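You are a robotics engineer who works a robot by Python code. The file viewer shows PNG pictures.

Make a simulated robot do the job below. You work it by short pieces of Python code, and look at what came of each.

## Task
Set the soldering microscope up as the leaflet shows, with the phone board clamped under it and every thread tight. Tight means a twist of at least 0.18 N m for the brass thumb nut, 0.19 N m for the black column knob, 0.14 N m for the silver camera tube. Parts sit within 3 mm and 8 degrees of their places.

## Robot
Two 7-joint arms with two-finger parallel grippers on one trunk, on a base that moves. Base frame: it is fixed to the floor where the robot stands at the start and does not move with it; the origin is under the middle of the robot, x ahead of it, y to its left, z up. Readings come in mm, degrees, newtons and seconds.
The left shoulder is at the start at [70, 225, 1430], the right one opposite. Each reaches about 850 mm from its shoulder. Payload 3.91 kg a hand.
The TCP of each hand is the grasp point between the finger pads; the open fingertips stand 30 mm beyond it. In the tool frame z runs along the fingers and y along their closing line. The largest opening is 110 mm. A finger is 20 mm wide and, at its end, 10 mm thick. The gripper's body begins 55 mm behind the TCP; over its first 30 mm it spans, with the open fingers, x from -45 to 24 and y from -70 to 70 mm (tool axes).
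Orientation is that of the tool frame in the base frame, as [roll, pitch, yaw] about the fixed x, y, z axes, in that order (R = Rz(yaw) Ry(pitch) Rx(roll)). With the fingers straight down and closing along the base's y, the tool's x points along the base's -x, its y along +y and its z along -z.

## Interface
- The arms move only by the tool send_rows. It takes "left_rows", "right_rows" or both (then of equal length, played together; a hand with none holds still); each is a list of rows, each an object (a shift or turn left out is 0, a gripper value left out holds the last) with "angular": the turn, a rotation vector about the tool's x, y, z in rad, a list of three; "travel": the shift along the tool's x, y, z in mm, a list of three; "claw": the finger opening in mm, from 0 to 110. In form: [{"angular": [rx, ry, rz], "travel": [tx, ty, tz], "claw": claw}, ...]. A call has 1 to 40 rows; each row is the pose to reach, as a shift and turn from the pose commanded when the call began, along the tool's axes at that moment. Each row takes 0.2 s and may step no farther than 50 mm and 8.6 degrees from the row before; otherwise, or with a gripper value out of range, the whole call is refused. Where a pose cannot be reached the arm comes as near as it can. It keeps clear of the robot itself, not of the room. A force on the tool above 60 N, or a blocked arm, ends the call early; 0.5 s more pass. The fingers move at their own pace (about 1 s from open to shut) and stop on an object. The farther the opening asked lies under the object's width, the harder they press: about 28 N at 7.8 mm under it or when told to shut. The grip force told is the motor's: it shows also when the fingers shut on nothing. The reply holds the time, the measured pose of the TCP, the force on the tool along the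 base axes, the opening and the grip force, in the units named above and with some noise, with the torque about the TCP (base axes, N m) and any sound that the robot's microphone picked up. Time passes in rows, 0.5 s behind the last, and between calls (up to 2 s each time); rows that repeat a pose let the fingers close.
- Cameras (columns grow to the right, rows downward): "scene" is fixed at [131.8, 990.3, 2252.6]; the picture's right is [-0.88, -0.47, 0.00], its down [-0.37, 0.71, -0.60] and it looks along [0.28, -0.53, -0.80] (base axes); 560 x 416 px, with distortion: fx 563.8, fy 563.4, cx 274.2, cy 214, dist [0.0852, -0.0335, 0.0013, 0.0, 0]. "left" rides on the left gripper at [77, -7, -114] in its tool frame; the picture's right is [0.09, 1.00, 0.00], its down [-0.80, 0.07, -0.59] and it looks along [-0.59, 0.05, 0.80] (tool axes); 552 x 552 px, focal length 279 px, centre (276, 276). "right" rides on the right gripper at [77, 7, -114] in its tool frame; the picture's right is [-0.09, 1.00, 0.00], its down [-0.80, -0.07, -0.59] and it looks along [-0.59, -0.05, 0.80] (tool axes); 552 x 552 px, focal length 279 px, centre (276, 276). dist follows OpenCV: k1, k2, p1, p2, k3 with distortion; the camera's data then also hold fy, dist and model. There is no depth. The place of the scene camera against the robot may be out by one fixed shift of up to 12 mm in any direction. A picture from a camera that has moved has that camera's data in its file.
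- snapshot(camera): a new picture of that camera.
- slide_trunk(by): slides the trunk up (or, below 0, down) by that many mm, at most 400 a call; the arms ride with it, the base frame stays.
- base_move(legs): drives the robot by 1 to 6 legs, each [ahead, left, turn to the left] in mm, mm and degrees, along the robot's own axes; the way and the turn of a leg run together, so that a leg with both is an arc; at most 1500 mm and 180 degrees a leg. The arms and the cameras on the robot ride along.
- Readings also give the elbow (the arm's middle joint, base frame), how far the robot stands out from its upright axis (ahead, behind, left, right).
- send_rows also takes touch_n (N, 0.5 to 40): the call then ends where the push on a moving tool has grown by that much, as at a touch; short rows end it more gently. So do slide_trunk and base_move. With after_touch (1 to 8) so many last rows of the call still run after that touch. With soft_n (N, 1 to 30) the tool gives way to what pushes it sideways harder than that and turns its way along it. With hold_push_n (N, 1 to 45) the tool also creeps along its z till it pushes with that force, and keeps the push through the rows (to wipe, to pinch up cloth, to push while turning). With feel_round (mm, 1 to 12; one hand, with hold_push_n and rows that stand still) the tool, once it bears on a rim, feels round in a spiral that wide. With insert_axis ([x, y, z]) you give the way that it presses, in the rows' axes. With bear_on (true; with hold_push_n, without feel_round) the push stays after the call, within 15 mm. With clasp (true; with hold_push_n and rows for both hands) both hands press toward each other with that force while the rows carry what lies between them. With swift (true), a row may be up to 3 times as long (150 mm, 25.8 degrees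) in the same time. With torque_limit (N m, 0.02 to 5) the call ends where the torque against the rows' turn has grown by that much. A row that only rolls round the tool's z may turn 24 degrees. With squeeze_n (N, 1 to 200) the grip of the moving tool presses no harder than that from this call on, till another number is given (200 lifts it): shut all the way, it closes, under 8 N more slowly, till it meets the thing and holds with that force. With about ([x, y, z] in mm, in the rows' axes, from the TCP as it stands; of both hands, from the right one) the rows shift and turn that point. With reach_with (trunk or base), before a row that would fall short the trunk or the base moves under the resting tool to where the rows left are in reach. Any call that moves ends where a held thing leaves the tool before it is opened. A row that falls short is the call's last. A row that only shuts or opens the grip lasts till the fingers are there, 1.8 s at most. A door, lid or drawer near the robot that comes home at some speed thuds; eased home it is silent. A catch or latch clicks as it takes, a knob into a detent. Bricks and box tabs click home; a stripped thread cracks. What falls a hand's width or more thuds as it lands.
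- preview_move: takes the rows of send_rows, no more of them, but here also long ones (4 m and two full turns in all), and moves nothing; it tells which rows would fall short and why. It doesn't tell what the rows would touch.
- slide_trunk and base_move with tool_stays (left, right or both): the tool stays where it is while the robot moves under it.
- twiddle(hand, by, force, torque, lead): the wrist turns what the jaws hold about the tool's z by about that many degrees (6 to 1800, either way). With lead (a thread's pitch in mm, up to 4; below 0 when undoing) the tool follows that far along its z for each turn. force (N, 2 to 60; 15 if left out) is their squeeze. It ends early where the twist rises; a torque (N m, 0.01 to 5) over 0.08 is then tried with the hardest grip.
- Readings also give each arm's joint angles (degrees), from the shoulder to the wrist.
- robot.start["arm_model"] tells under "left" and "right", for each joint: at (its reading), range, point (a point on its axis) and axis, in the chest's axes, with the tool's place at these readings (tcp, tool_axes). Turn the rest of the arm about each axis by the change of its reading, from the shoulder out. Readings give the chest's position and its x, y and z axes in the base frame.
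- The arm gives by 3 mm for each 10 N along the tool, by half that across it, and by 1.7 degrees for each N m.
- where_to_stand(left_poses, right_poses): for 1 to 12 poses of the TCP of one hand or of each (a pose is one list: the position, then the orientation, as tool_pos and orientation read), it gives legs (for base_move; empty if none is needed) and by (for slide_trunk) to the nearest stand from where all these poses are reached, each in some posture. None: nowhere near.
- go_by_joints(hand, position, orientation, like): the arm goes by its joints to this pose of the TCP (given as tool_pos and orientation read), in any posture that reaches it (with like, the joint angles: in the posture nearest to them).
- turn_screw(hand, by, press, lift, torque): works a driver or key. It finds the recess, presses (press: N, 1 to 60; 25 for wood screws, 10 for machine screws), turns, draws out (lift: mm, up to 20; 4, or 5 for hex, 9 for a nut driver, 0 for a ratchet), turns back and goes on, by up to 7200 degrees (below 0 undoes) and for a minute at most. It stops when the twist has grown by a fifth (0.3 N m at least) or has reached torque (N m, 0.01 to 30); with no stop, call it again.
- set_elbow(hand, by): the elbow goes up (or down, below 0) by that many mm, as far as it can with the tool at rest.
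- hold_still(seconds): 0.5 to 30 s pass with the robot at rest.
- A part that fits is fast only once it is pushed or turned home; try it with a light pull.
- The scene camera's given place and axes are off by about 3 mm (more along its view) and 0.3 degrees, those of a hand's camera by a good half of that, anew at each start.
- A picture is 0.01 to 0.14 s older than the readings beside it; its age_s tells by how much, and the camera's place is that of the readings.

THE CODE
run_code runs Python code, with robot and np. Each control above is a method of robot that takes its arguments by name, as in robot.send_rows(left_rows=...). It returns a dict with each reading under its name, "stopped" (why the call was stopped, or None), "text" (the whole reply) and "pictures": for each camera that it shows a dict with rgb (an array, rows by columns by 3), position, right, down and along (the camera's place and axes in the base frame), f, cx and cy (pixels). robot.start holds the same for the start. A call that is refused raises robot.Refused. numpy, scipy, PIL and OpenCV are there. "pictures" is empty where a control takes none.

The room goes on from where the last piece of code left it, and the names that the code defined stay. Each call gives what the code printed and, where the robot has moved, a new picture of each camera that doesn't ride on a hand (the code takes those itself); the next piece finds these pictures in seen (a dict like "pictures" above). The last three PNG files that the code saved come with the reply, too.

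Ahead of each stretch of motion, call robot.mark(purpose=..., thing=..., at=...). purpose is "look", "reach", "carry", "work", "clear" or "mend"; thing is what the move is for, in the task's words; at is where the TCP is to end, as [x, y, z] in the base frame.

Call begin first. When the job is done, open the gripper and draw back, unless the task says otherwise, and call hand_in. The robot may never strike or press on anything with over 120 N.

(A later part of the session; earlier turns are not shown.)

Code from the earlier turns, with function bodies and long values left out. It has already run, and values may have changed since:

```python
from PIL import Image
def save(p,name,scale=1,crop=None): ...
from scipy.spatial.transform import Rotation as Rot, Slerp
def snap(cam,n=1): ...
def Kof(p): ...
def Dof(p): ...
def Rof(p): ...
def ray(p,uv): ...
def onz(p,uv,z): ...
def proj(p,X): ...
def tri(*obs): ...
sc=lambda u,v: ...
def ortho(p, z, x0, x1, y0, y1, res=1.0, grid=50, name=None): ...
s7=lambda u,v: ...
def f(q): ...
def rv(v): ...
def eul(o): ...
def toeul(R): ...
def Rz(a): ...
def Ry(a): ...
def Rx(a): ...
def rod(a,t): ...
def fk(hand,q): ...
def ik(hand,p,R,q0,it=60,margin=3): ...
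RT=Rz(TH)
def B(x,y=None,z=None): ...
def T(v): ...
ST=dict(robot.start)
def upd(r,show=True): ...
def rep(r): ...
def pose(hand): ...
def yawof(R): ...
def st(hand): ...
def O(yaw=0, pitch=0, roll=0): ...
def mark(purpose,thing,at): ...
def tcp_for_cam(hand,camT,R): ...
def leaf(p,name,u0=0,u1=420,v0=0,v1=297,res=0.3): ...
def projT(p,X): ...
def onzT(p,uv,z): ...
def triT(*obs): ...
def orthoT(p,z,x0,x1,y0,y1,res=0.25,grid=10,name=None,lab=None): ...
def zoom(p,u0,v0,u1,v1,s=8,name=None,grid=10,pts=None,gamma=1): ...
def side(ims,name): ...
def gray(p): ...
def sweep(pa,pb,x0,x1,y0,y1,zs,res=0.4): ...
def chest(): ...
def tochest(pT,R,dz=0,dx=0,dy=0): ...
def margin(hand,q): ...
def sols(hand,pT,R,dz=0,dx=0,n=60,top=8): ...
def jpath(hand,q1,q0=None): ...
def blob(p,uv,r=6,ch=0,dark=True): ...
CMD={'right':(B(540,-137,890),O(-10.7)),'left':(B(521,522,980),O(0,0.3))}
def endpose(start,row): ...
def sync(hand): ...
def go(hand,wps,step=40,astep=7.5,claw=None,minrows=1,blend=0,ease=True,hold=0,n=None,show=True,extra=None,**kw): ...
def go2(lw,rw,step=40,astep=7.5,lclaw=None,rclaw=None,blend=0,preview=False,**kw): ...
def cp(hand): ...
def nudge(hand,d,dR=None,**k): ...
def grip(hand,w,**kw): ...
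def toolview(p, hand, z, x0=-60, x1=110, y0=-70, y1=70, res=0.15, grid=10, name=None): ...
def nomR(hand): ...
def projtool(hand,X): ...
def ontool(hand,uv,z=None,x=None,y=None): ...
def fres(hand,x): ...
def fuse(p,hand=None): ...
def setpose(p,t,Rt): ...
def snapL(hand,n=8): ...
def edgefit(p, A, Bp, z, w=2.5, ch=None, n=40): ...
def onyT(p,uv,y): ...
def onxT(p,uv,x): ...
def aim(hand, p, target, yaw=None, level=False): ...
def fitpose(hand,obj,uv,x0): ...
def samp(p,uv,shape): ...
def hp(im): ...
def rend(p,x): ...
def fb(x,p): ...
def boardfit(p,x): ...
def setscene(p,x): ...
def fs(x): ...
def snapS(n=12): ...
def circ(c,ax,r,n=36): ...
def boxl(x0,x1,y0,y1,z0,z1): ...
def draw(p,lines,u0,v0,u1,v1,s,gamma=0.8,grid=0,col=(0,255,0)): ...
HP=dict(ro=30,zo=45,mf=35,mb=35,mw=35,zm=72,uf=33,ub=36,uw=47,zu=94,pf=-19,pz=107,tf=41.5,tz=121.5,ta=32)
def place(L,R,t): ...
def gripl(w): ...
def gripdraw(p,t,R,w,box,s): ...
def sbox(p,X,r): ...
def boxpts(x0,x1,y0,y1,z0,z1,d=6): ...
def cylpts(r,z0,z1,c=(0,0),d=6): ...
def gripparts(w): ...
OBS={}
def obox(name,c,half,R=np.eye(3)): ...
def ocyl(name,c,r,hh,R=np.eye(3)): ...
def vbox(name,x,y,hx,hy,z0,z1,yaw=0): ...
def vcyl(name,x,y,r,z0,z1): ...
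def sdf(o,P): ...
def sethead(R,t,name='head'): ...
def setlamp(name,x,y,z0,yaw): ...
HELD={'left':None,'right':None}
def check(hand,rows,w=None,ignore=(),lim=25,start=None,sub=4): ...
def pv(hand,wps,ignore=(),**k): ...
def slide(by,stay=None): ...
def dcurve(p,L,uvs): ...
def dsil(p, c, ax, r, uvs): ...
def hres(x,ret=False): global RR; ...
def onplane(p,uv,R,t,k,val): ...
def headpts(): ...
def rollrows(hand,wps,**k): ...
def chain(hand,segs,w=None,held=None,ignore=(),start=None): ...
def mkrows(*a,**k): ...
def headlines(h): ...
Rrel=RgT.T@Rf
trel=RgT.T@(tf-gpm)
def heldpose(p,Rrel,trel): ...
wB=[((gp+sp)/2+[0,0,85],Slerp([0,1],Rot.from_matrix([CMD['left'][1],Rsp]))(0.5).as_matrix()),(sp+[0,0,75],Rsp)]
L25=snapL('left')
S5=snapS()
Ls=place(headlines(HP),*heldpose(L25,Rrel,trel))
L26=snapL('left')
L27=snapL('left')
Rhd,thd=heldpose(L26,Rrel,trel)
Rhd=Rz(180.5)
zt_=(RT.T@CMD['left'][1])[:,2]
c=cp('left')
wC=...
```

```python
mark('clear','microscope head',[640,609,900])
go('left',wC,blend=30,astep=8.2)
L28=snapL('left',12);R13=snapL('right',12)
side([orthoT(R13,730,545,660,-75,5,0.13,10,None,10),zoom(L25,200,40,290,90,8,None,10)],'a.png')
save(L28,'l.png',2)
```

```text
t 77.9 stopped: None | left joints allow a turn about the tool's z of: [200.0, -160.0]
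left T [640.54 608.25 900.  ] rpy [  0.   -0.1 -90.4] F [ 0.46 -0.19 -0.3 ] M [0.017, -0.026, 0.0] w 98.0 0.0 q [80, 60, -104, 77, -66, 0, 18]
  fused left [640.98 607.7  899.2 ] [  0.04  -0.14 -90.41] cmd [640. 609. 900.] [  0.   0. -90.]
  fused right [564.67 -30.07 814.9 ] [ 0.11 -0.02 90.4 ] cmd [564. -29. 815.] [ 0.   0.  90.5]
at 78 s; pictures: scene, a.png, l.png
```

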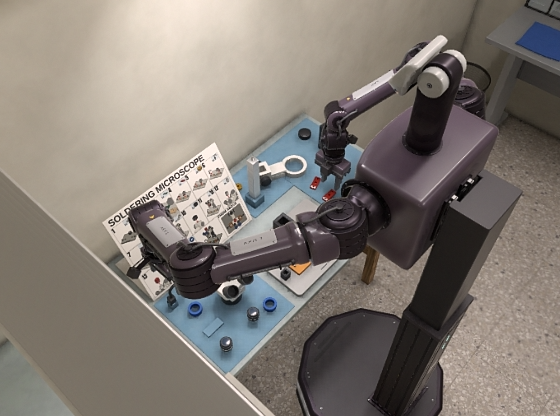

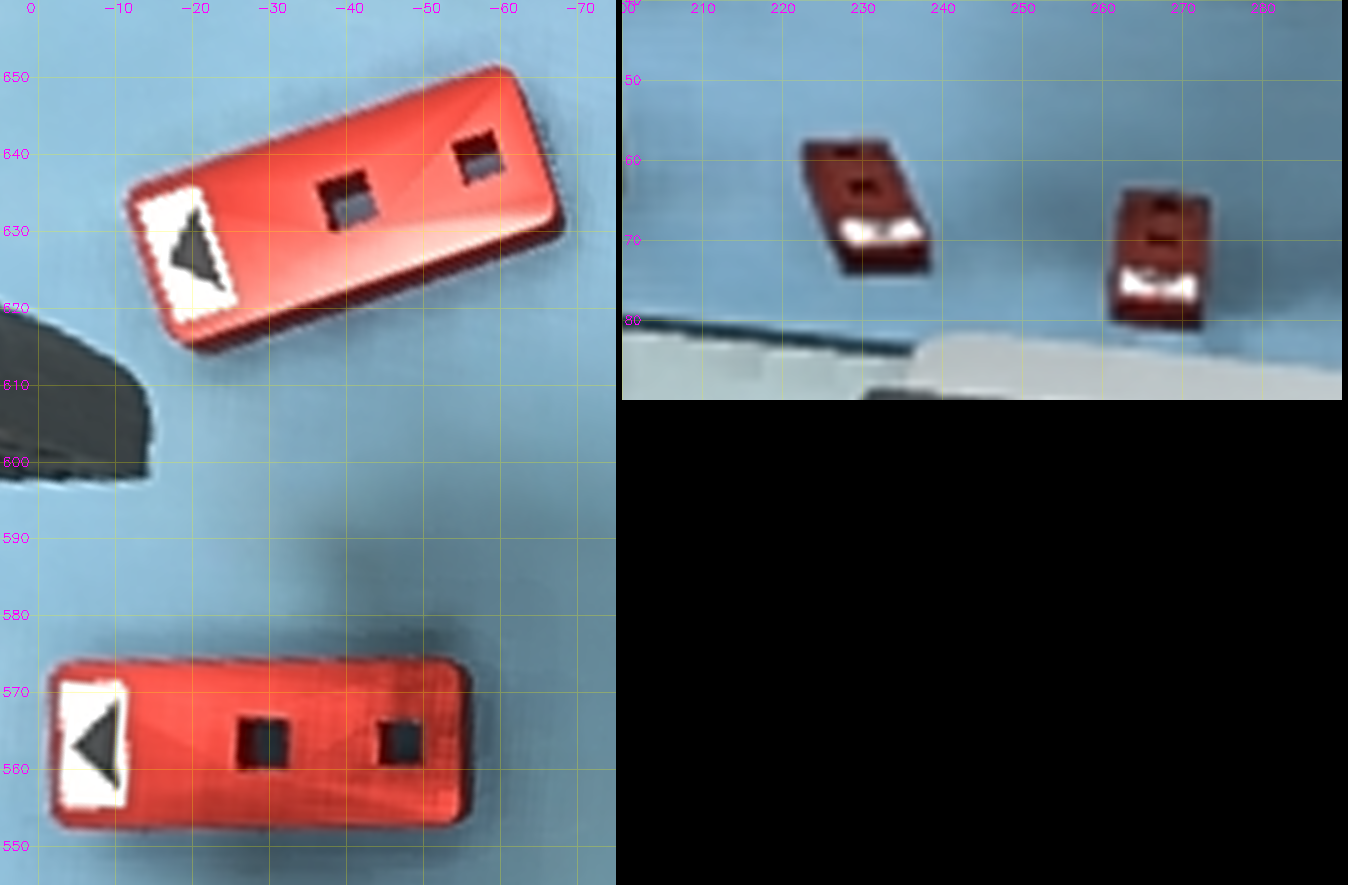

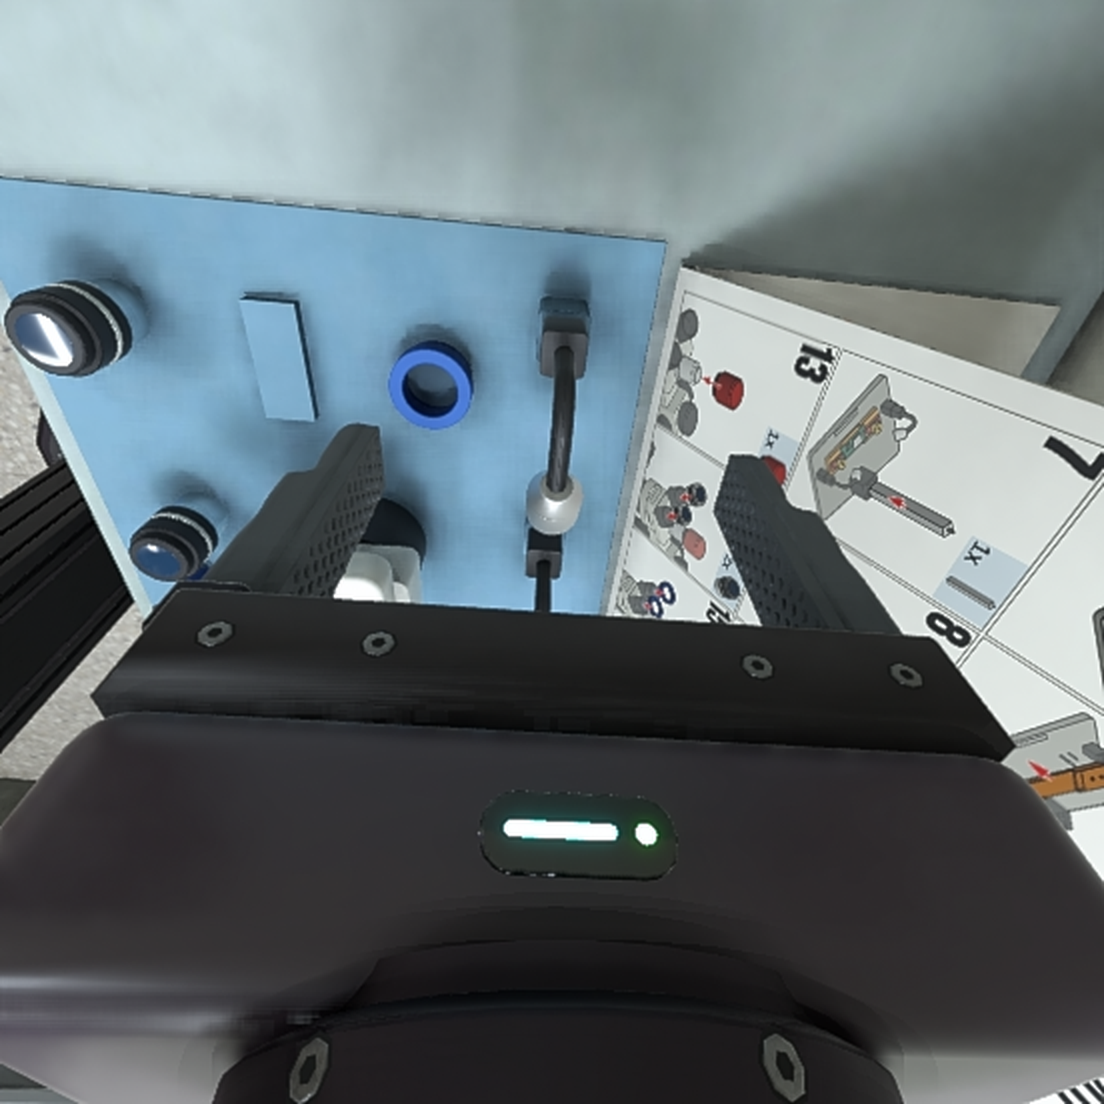

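```python
OBS.pop('clampA')
t_=aim('right',R13,[563.4,-35,755.9])
w=[(t_+[0,0,14],O(90.4)),(t_,None)]
pv('right',w,claw=36,step=20)
mark('reach','red clamp',[563.4,-35,755.9])
go('right',w,claw=36,step=20)
R14=snapL('right')
print(ontool('right',blob(R14,projT(R14,[563.3,-29.3,730.5]),10),z=25.3),ontool('right',blob(R14,projT(R14,[563.5,-47.2,730.5]),9),z=25.3))
zoom(R14,190,130,360,310,5,'a.png',10);
```

```text
4 rows: every row is in reach
clear: right [(1.0, 'fingers', 'table', 'row 4/4'), (23.3, 'fingers', 'redcam', 'row 4/4')]
t 79.1 stopped: None | right joints allow a turn about the tool's z of: [310.0, -230.0]
right T [564.02 -33.29 755.6 ] rpy [ 0.2 -0.  90.5] F [-0.61 -1.2  -0.7 ] M [-0.024, 0.014, -0.01] w 36.5 0.1 q [64, 40, -112, 83, -48, -15, 40]
  fused right [563.27 -33.77 755.96] [ 0.19 -0.03 90.44] cmd [562.73 -33.93 756.  ] [ 0.   0.  90.4]
[-5.36 -0.43 25.3 ] [12.47 -0.54 25.3 ]
at 79 s; pictures: scene, a.png
```

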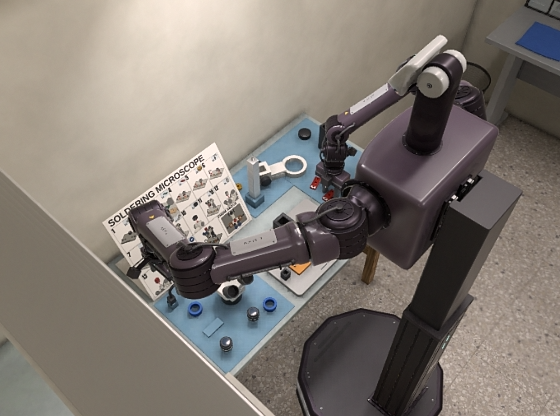

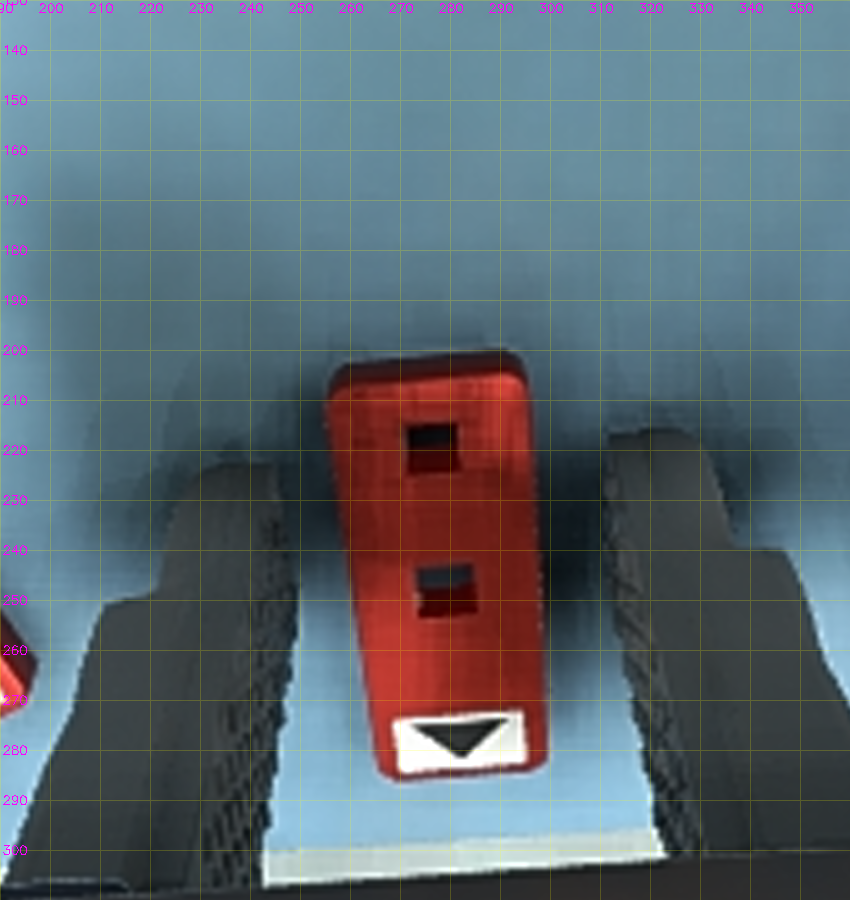

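```python
grip('right',0,squeeze_n=200)
HELD['right']=boxpts(-33,21,-11,11,25,31,4)
w=[(cp('right')+[0,0,70],None),([500,80,835],O(89.8)),([455.5,116.4,814],None)]
if pv('right',w,blend=30)>3:
    mark('carry','red clamp',[455.9,116.4,777])
    go('right',w,blend=30)
    R15=snapL('right',12)
    zoom(R15,190,130,360,310,6,'a.png',10,projT(R15,[[455.8,103.8,752.3],[455.9,121.8,764.4]]));
```

```text
t 79.9 stopped: None | right joints allow a turn about the tool's z of: [310.0, -230.0]
right T [564.17 -33.46 755.2 ] rpy [ 0.3  0.1 90.4] F [0.9  0.13 0.2 ] M [0.0, 0.0, -0.01] w 21.0 28.1 q [64, 40, -112, 83, -48, -15, 40]
8 rows: every row is in reach
clear: right [(5.6, 'held', 'table', 'row 1/8'), (6.6, 'fingers', 'table', 'row 1/8'), (18.0, 'held', 'studs', 'row 8/8'), (20.2, 'fingers', 'studs', 'row 8/8')]
t 82.0 stopped: None | right joints allow a turn about the tool's z of: [110.0, -260.0]
right T [458.56 116.12 812.8 ] rpy [ 0.   0.  89.9] F [-0.24 -0.27 -0.9 ] M [0.027, -0.024, 0.01] w 21.0 28.3 q [63, 28, -109, 103, -63, -31, 72]
  fused right [458.36 115.52 813.59] [ 0.04  0.01 89.86] cmd [455.5 116.4 814. ] [ 0.   0.  89.8]
at 82 s; pictures: scene, a.png
```

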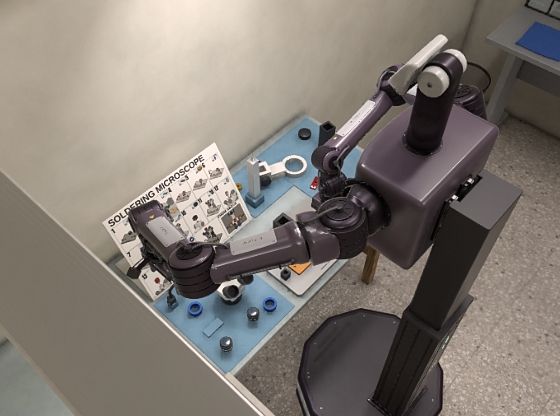

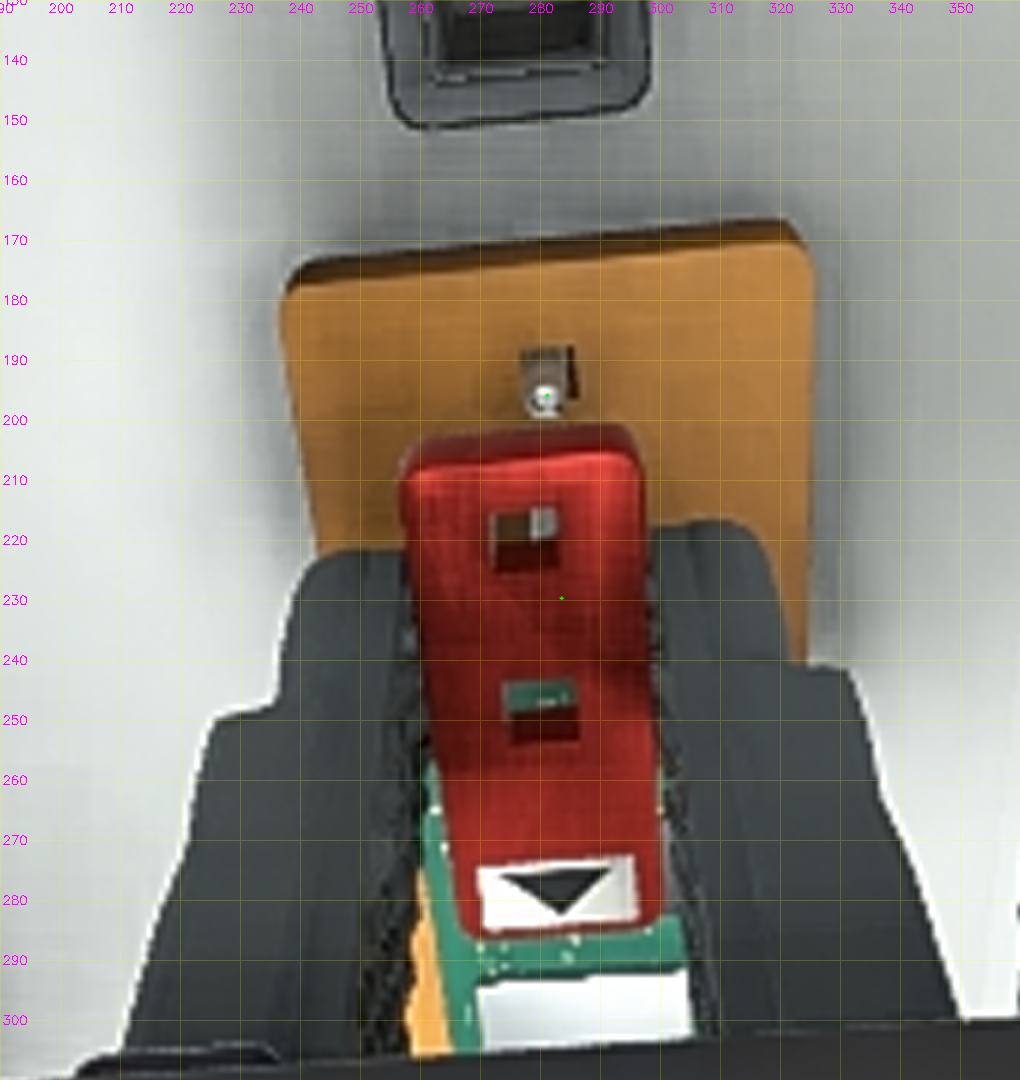

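```python
def toT(p,X): return T(p['ft']+p['fR']@np.array(X,float))
hs=ontool('right',(280.4,248.5),z=25.2);hpn=ontool('right',(277.4,220),z=25.2);print(hs,hpn)
pin=onzT(R15,(281,196.3),752.3);print(pin,toT(R15,hpn),toT(R15,hs))
edgefit(R15,[426,98],[426,120],746,2.5);edgefit(R15,[484,98],[484,120],746,2.5);edgefit(R15,[432,92],[478,92],746,1.5)
d=pin-toT(R15,hpn);print(d)
nudge('right',[d[0]*0.75,d[1]*0.75,-16.3],step=10)
R16=snapL('right',12)
zoom(R16,225,165,335,275,9,'a.png',5,projT(R16,[pin,pin+[0.1,18,12.1]]),0.7);
```

```text
[-5.92  0.15 25.2 ] [11.98 -0.02 25.2 ]
[455.92 104.11 752.3 ] [458.34 103.54 788.39] [458.21 121.44 788.39]
  edge [426.72  98.  ] [426.3 120. ] ang 91.1 rms 0.14
  edge [484.37  98.  ] [484.43 120.  ] ang 89.84 rms 0.11
  edge [432.    91.92] [478.    91.72] ang -0.25 rms 0.09
[ -2.41   0.56 -36.09]
t 82.9 stopped: None | right joints allow a turn about the tool's z of: [130.0, -260.0]
right T [455.94 116.25 796.3 ] rpy [ 0.   0.  89.9] F [-0.34  0.12 -0.1 ] M [0.017, 0.015, 0.01] w 21.0 27.8 q [61, 27, -110, 101, -61, -31, 70]
  fused right [455.68 116.   797.44] [ 0.04  0.01 89.89] cmd [453.69 116.82 797.7 ] [ 0.   0.  89.8]
at 83 s; pictures: scene, a.png
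```

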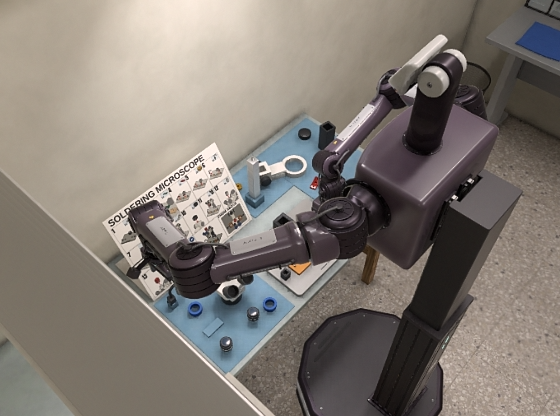

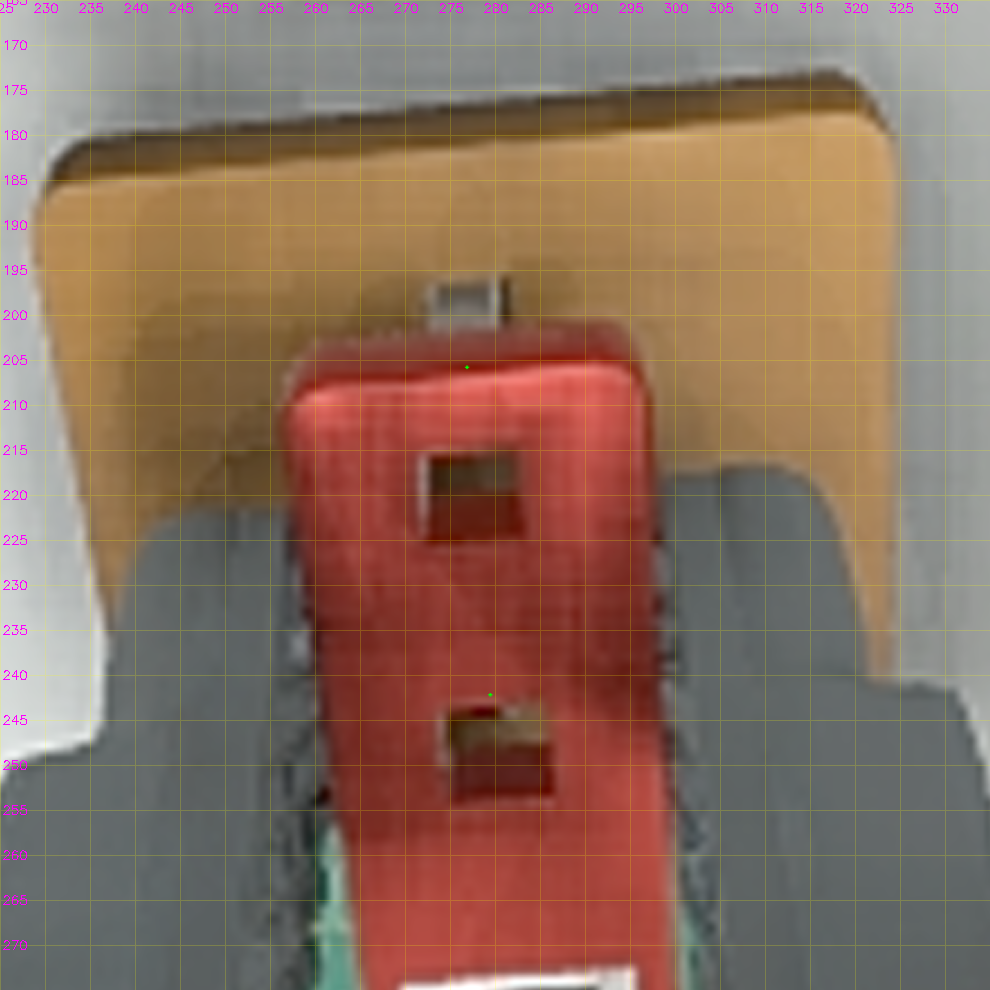

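```python
a=edgefit(R16,[426.5,98],[426.5,114],746,2);b=edgefit(R16,[484.4,98],[484.4,120],746,2);c_=edgefit(R16,[432,92],[478,92],746,1.2)
sh=np.array([(np.mean([a[0][0],a[1][0],b[0][0],b[1][0]])-455.5),np.mean([c_[0][1],c_[1][1]])-91.82,0]);print(sh)
d=pin+sh-toT(R16,hpn);print(d)
c=cp('right')+[np.clip(d[0],-1,1)+0.3,np.clip(d[1],-1,1),0]
r=go('right',[(c+[0,0,-1],None),([c[0],c[1],773.5],None)],step=2.0,ease=False,touch_n=5)
R17=snapL('right',12)
zoom(R17,225,165,335,305,7,'a.png',5,None,0.7);
```

```text
edge [426.83  98.  ] [426.55 114.  ] ang 91.03 rms 0.05
  edge [484.59  98.  ] [484.52 120.  ] ang 90.19 rms 0.1
  edge [432.    91.67] [478.    91.53] ang -0.18 rms 0.09
[ 0.12 -0.22  0.  ]
[  0.39  -0.13 -19.94]
t 85.0 stopped: stopped in row 8 (right hand): the force on the tool changed by as much as was asked; the commanded pose now lies on the row's line, as far along as the tool got | right joints allow a turn about the tool's z of: [300.0, -260.0] stopped in row 8 (right hand): the force on the tool changed by as much as was asked; the commanded pose now lies on the row's line, as far along as the tool got
right T [456.54 115.16 784.8 ] rpy [ 0.   0.  89.9] F [ 0.48 -1.42  0.3 ] M [-0.007, -0.012, 0.0] w 21.0 28.4 q [61, 26, -112, 99, -59, -31, 70]
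  fused right [455.83 115.78 785.73] [ 0.04 -0.05 89.86] cmd [456.54 115.16 784.8 ] [ 0.   0.  89.8]
at 85 s; pictures: scene, a.png
```

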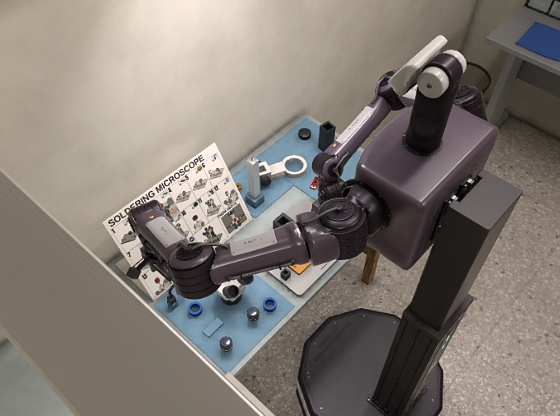

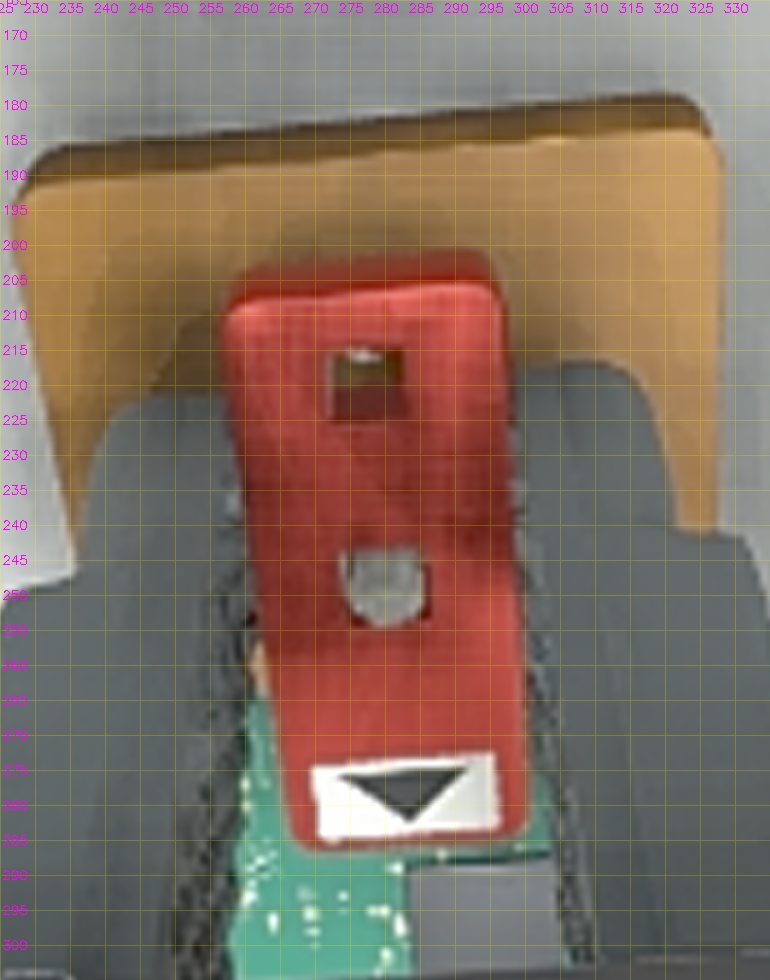

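```python
def nearest_on(start,rows,pm):
    P=[start[0]]+[endpose(start,r_)[0] for r_ in rows];best=None
    for i in range(len(P)-1):
        ab=P[i+1]-P[i];t=np.clip((pm-P[i])@ab/(ab@ab+1e-9),0,1);q=P[i]+t*ab;d=np.linalg.norm(q-pm)
        if best is None or d<best[0]: best=(d,q,endpose(start,rows[i])[1])
    return best[1],best[2]
def go(hand,wps,step=40,astep=7.5,claw=None,minrows=1,blend=0,ease=True,hold=0,n=None,show=True,extra=None,**kw):
    rows=mkrows(hand,wps,step,astep,claw,minrows,blend,ease,start=CMD[hand],n=n)
    rows+= [dict(rows[-1]) for i in range(hold)];base=list(rows)
    if extra: rows+=extra
    r=upd(robot.send_rows(**{hand+'_rows':rows},**kw),show)
    if r['stopped'] and 'lies on the row' in r['text']: CMD[hand]=nearest_on(CMD[hand],base,pose(hand)[0])
    elif r['stopped'] or 'out of reach' in r['text'] or 'hold_push_n' in kw or 'soft_n' in kw:
        e=endpose(CMD[hand],base[-1]);CMD[hand]=(pose(hand)[0],e[1] if np.degrees(Rot.from_matrix(e[1].T@pose(hand)[1]).magnitude())<1 else pose(hand)[1])
    else: CMD[hand]=endpose(CMD[hand],base[-1])
    if show: st(hand)
    return r
def rep(r):
    ex=[l for l in r['text'].split('\n') if not any(l.startswith(k) for k in('time','left_','right_','trunk travel','robot x','stands out','chest')) and 'joints allow' not in l and l!=r['stopped']]
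    print('t',r.get('time'),'stopped:',r['stopped'],'|',' '.join(ex))
CMD['right']=(B(c[0],c[1],785.2),CMD['right'][1])
R17=snapL('right',30)
a=edgefit(R17,[426.5,98],[426.5,110],746,2);b=edgefit(R17,[484.4,98],[484.4,114],746,2);c_=edgefit(R17,[432,92],[478,92],746,1.2)
sh=np.array([(np.mean([a[0][0],a[1][0],b[0][0],b[1][0]])-455.5),np.mean([c_[0][1],c_[1][1]])-91.82,0]);print(sh,pin+sh-toT(R17,hpn))
S_=pin+sh+[0.05,18,0]
Ls=[circ([S_[0],S_[1],764.4],[0,0,1],2),circ([S_[0],S_[1],760.5],[0,0,1],2.8),circ(pin+sh,[0,0,1],1.3)]
side([draw(R17,Ls,262,205,298,265,16,0.6,5),zoom(R17,262,205,298,265,16,None,5,None,0.6),zoom(L26,335,25,360,65,16,None,5)],'a.png')
```

```text
fused right [455.83 115.78 785.73] [ 0.04 -0.05 89.86] cmd [454.38 116.69 785.2 ] [ 0.   0.  89.8]
  edge [426.12  98.  ] [426.84 110.  ] ang 86.56 rms 0.11
  edge [484.15  98.  ] [484.08 114.  ] ang 90.25 rms 0.08
  edge [432.    91.14] [478.   91.1] ang -0.04 rms 0.05
[-0.2 -0.7  0. ] [-0.08 -0.42 -8.22]
at 85 s; pictures: a.png
```

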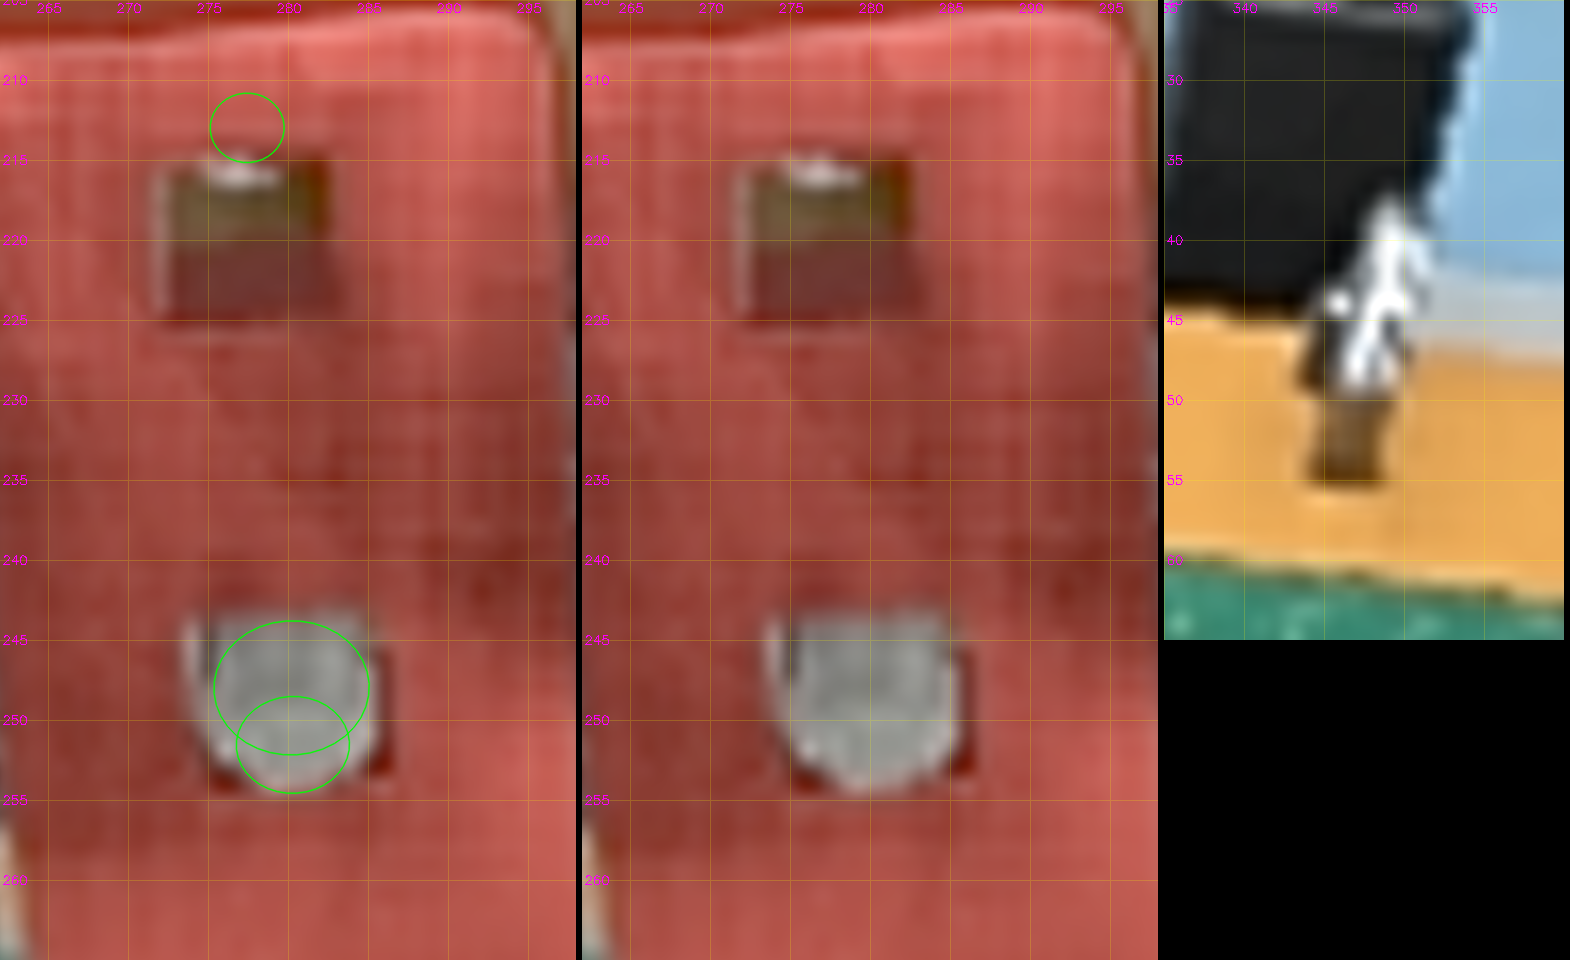

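```python
c=cp('right')+[0.35,-0.8,0]
r=go('right',[(c,None),([c[0],c[1],773.5],None)],step=1.5,ease=False,touch_n=6)
R18=snapL('right',12)
zoom(R18,225,165,335,305,7,'a.png',5,None,0.7);
```

```text
t 87.4 stopped: stopped in row 9 (right hand): the force on the tool changed by as much as was asked; the commanded pose now lies on the row's line, as far along as the tool got | 
right T [457.11 116.14 778.5 ] rpy [ 0.   0.  89.9] F [-0.45 -0.64  1.4 ] M [0.007, 0.012, 0.05] w 21.0 28.2 q [60, 26, -112, 98, -58, -31, 68]
  fused right [456.73 115.84 778.99] [ 0.08  0.01 89.94] cmd [454.73 115.89 778.5 ] [ 0.   0.  89.8]
at 87 s; pictures: scene, a.png
```

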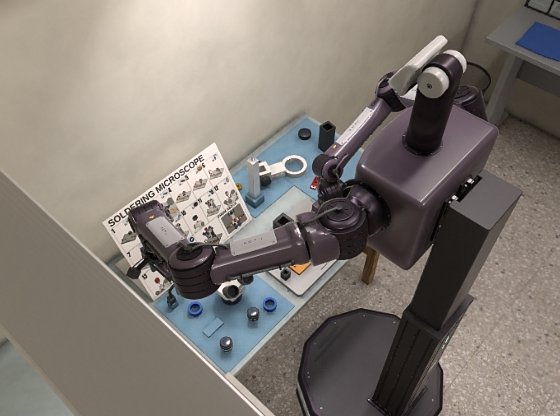

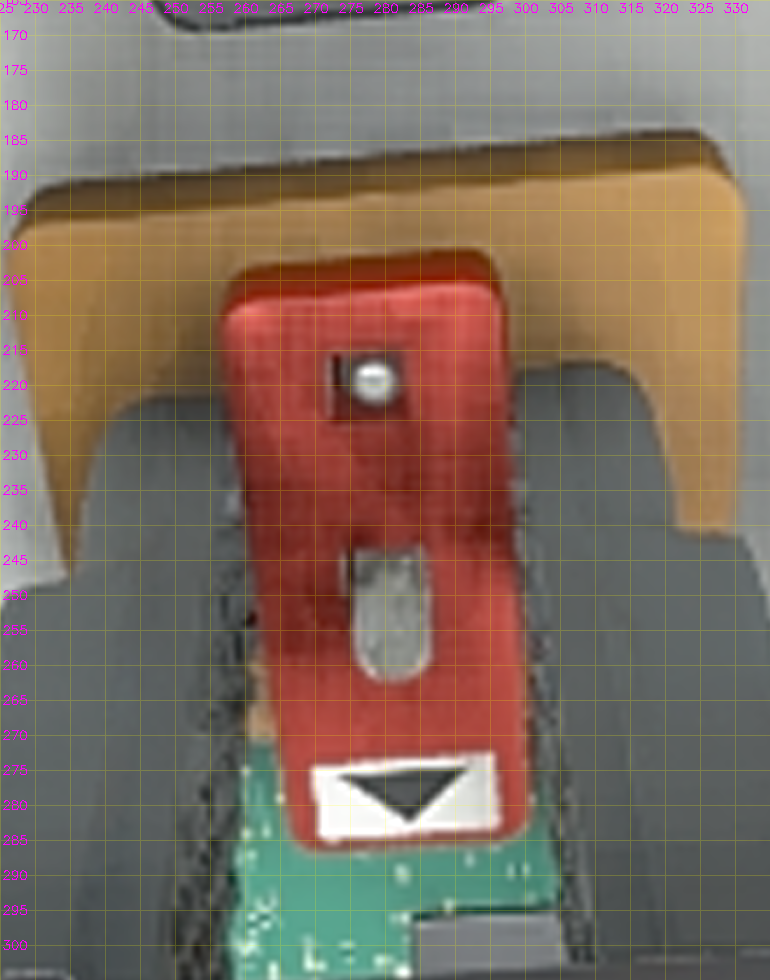

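```python
mark('clear','red clamp',[455,116,830])
grip('right',36);HELD['right']=None
R19=snapL('right',8)
vbox('clamps',456,123,11,27,747,753.5);OBS.pop('clampB')
u_=np.array([-np.sin(np.radians(17.8)),np.cos(np.radians(17.8)),0]);gB=np.array([634.1,-40.2,0])-5.8*u_
w=[(cp('right')+[0,0,55],None),([580,0,835],O(107.8)),([gB[0]-0.7,gB[1]+0.5,800],None),([gB[0]-0.7,gB[1]+0.5,772],None)]
if pv('right',w,blend=30)>0.5:
    mark('reach','red clamp',[gB[0],gB[1],756])
    go('right',w,blend=30)
    R20=snapL('right',12)
    s1=onzT(R20,blob(R20,projT(R20,[634.1,-40.2,730.7]),9),730.7);s2=onzT(R20,blob(R20,projT(R20,[639.6,-57.3,730.7]),8),730.7);print(s1,s2,np.degrees(np.arctan2(*(s1-s2)[[1,0]])),np.linalg.norm(s1-s2))
    side([zoom(R19,190,130,360,310,4,None,10),zoom(R20,190,130,360,310,4,None,10)],'a.png')
```

```text
t 88.2 stopped: None | 
right T [457.37 116.32 778.  ] rpy [ 0.1  0.1 89.9] F [-0.08  0.29  0.  ] M [0.0, 0.0, -0.01] w 35.4 0.4 q [60, 26, -112, 98, -58, -31, 68]
  fused right [456.95 115.93 778.48] [ 0.14  0.09 89.92] cmd [454.73 115.89 778.5 ] [ 0.   0.  89.8]
10 rows: every row is in reach
clear: right [(5.4, 'fingers', 'clamps', 'row 1/10'), (6.1, 'fingers', 'holder', 'row 1/10'), (13.2, 'fingers', 'studs', 'row 1/10'), (16.6, 'fingers', 'plate', 'row 1/10'), (17.0, 'fingers', 'table', 'row 10/10')]
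t 90.6 stopped: None | 
right T [637.57 -44.46 769.3 ] rpy [ -0.   -0.4 107.8] F [ 0.11 -0.8  -0.5 ] M [-0.01, -0.003, 0.0] w 35.4 0.1 q [68, 33, -113, 68, -50, -4, 19]
  fused right [637.88 -43.81 770.03] [  0.03  -0.42 107.77] cmd [635.17 -45.22 772.  ] [  0.    0.  107.8]
[634.72 -39.46 730.7 ] [640.42 -56.34 730.7 ] 108.66788401554109 17.814105540615337
at 91 s; pictures: scene, a.png
```

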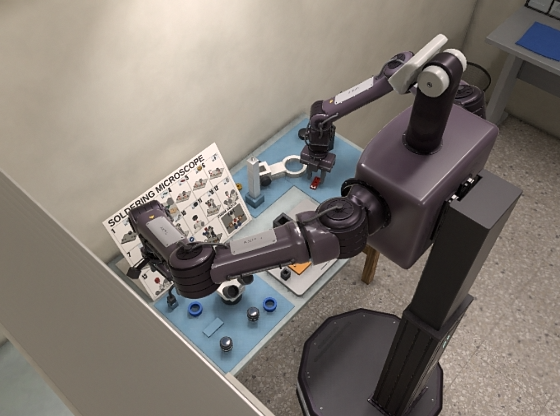

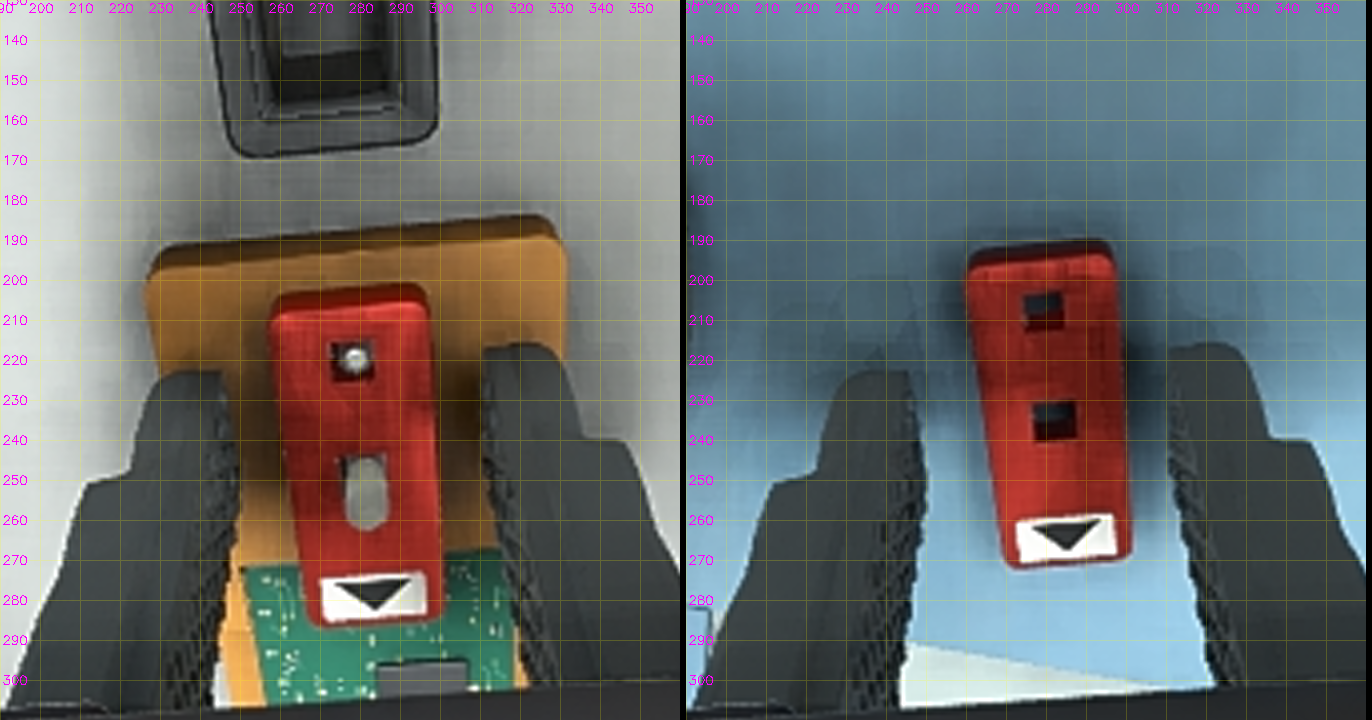

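```python
def rebase(hand,p,k=0.7): CMD[hand]=(CMD[hand][0]+k*(p['ft']-CMD[hand][0]),CMD[hand][1])
gB=s1-5.8*(s1-s2)/np.linalg.norm(s1-s2);gB[2]=756
rebase('right',R20,1.0)
go('right',[(gB,O(108.4))],step=8)
grip('right',0)
R21=snapL('right',8)
HELD['right']=boxpts(-33,21,-11,11,25,31,4)
w=[(cp('right')+[0,0,75],None),([560,60,850],O(160)),([480,200,850],O(230)),([456,263.5,835],O(269.8)),([456,263.5,814],None)]
if pv('right',w,blend=30,astep=8.2)>3:
    mark('carry','red clamp',[456.5,263.5,778])
    go('right',w,blend=30,astep=8.2)
    R22=snapL('right',12)
    side([zoom(R21,190,130,360,310,4,None,10),zoom(R22,190,130,360,310,6,None,10,projT(R22,[[456.7,275.6,752.3]]))],'a.png')
```

```text
t 91.5 stopped: None | 
right T [637.03 -47.08 755.8 ] rpy [  0.   -0.3 108.2] F [0.  0.  0.5] M [0.028, 0.049, -0.03] w 35.4 0.1 q [67, 32, -114, 65, -49, -4, 18]
t 92.3 stopped: None | 
right T [636.61 -46.68 756.  ] rpy [  0.1  -0.3 108.2] F [ 0.05 -0.19 -0.7 ] M [0.029, 0.008, -0.01] w 21.3 27.9 q [66, 32, -114, 65, -49, -4, 18]
  fused right [636.22 -46.63 756.36] [  0.13  -0.32 108.2 ] cmd [636.57 -44.96 756.  ] [  0.    0.  108.4]
24 rows: every row is in reach
clear: right [(5.8, 'held', 'table', 'row 1/24'), (6.8, 'fingers', 'table', 'row 1/24'), (18.0, 'held', 'studs', 'row 24/24'), (20.4, 'fingers', 'studs', 'row 24/24')]
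t 97.5 stopped: None | 
right T [454.22 262.32 814.4 ] rpy [ -0.2   0.3 -90.4] F [-0.28 -0.49 -0.9 ] M [-0.014, -0.024, 0.03] w 21.3 28.1 q [75, -7, -124, 86, -57, -13, -86]
  fused right [454.48 263.15 815.25] [ -0.2    0.31 -90.43] cmd [456.  263.5 814. ] [  0.    0.  -90.2]
at 97 s; pictures: scene, a.png
```

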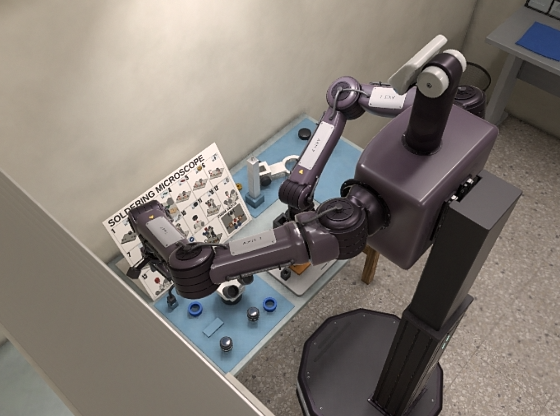

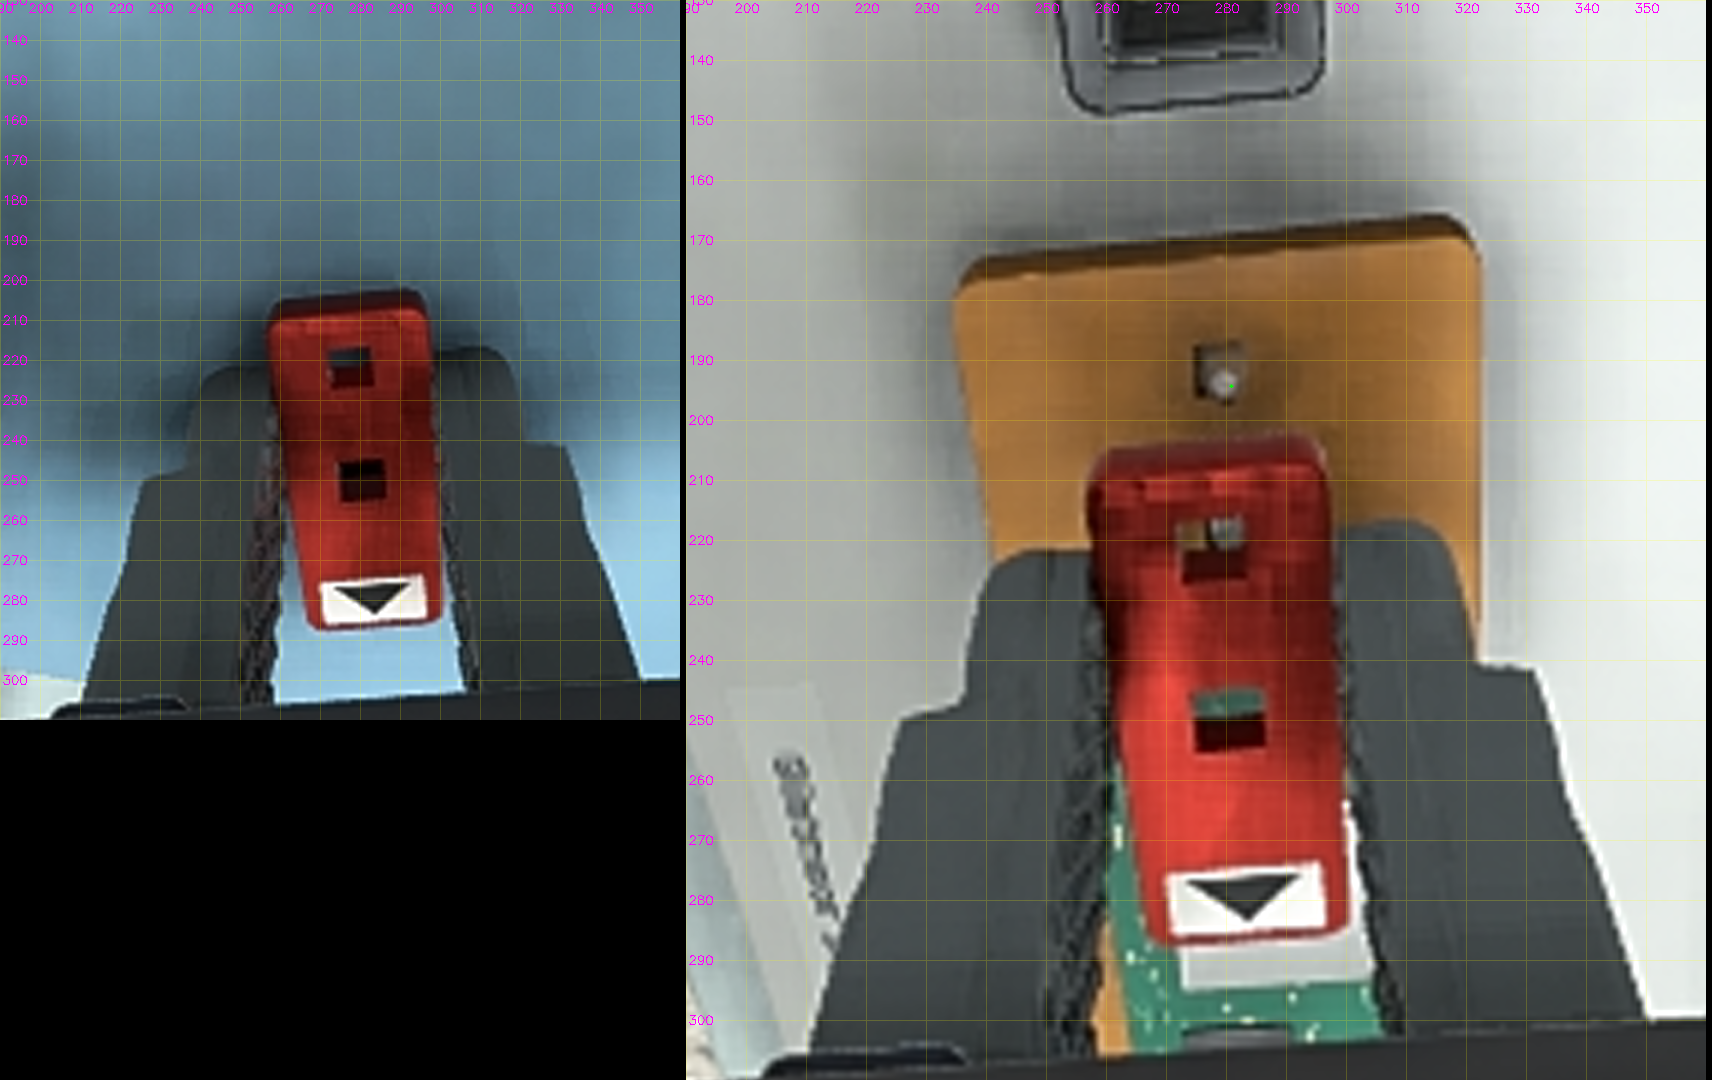

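```python
hs=ontool('right',(280.6,249.8),z=25.3);hpn=ontool('right',(277.8,221.5),z=25.3);print(hs,hpn)
pin=onzT(R22,(279.6,193.8),753.3);print(pin,toT(R22,hpn),toT(R22,hs))
def holderL(p):
    a=edgefit(p,[427.5,266],[427.5,281],747,2);b=edgefit(p,[485,266],[485,281],747,2);c_=edgefit(p,[433,287.5],[480,287.3],747,1.3)
    return np.array([np.mean([a[0][0],a[1][0],b[0][0],b[1][0]]),np.mean([c_[0][1],c_[1][1]]),0])
ref=holderL(R22)
d=pin-toT(R22,hpn);print(d)
nudge('right',[d[0]*0.8,d[1]*0.8,-16.8],step=10)
R23=snapL('right',16)
sh=holderL(R23)-ref;d=pin+sh-toT(R23,hpn);print(sh,d,pin+sh+[-0.06,-18,0]-toT(R23,hs))
zoom(R23,225,165,335,275,8,'a.png',5,None,0.7);
```

```text
[-6.86  0.19 25.3 ] [11.03  0.12 25.3 ]
[455.97 276.35 753.3 ] [454.6  274.32 790.01] [454.54 256.43 789.92]
  edge [426.7 266. ] [426.62 281.  ] ang 90.3 rms 0.12
  edge [484.23 266.  ] [484.32 281.  ] ang 89.65 rms 0.03
  edge [433.   287.74] [480.  287.5] ang -0.29 rms 0.06
[  1.37   2.03 -36.71]
t 98.5 stopped: None | 
right T [456.83 264.97 798.3 ] rpy [ -0.1   0.3 -90.5] F [-0.36 -0.2  -0.4 ] M [-0.005, -0.022, 0.0] w 21.3 27.9 q [73, -8, -125, 83, -55, -13, -87]
  fused right [456.08 264.58 799.02] [ -0.11   0.28 -90.53] cmd [457.1  265.12 797.2 ] [  0.    0.  -90.2]
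  edge [427.57 266.  ] [427.49 281.  ] ang 90.32 rms 0.15
  edge [485.4 266. ] [485.57 281.  ] ang 89.36 rms 0.07
  edge [433.   287.15] [480.   286.74] ang -0.5 rms 0.08
[ 1.03 -0.68  0.  ] [  0.75  -0.06 -20.48] [  0.78  -0.17 -20.39]
at 98 s; pictures: scene, a.png
```

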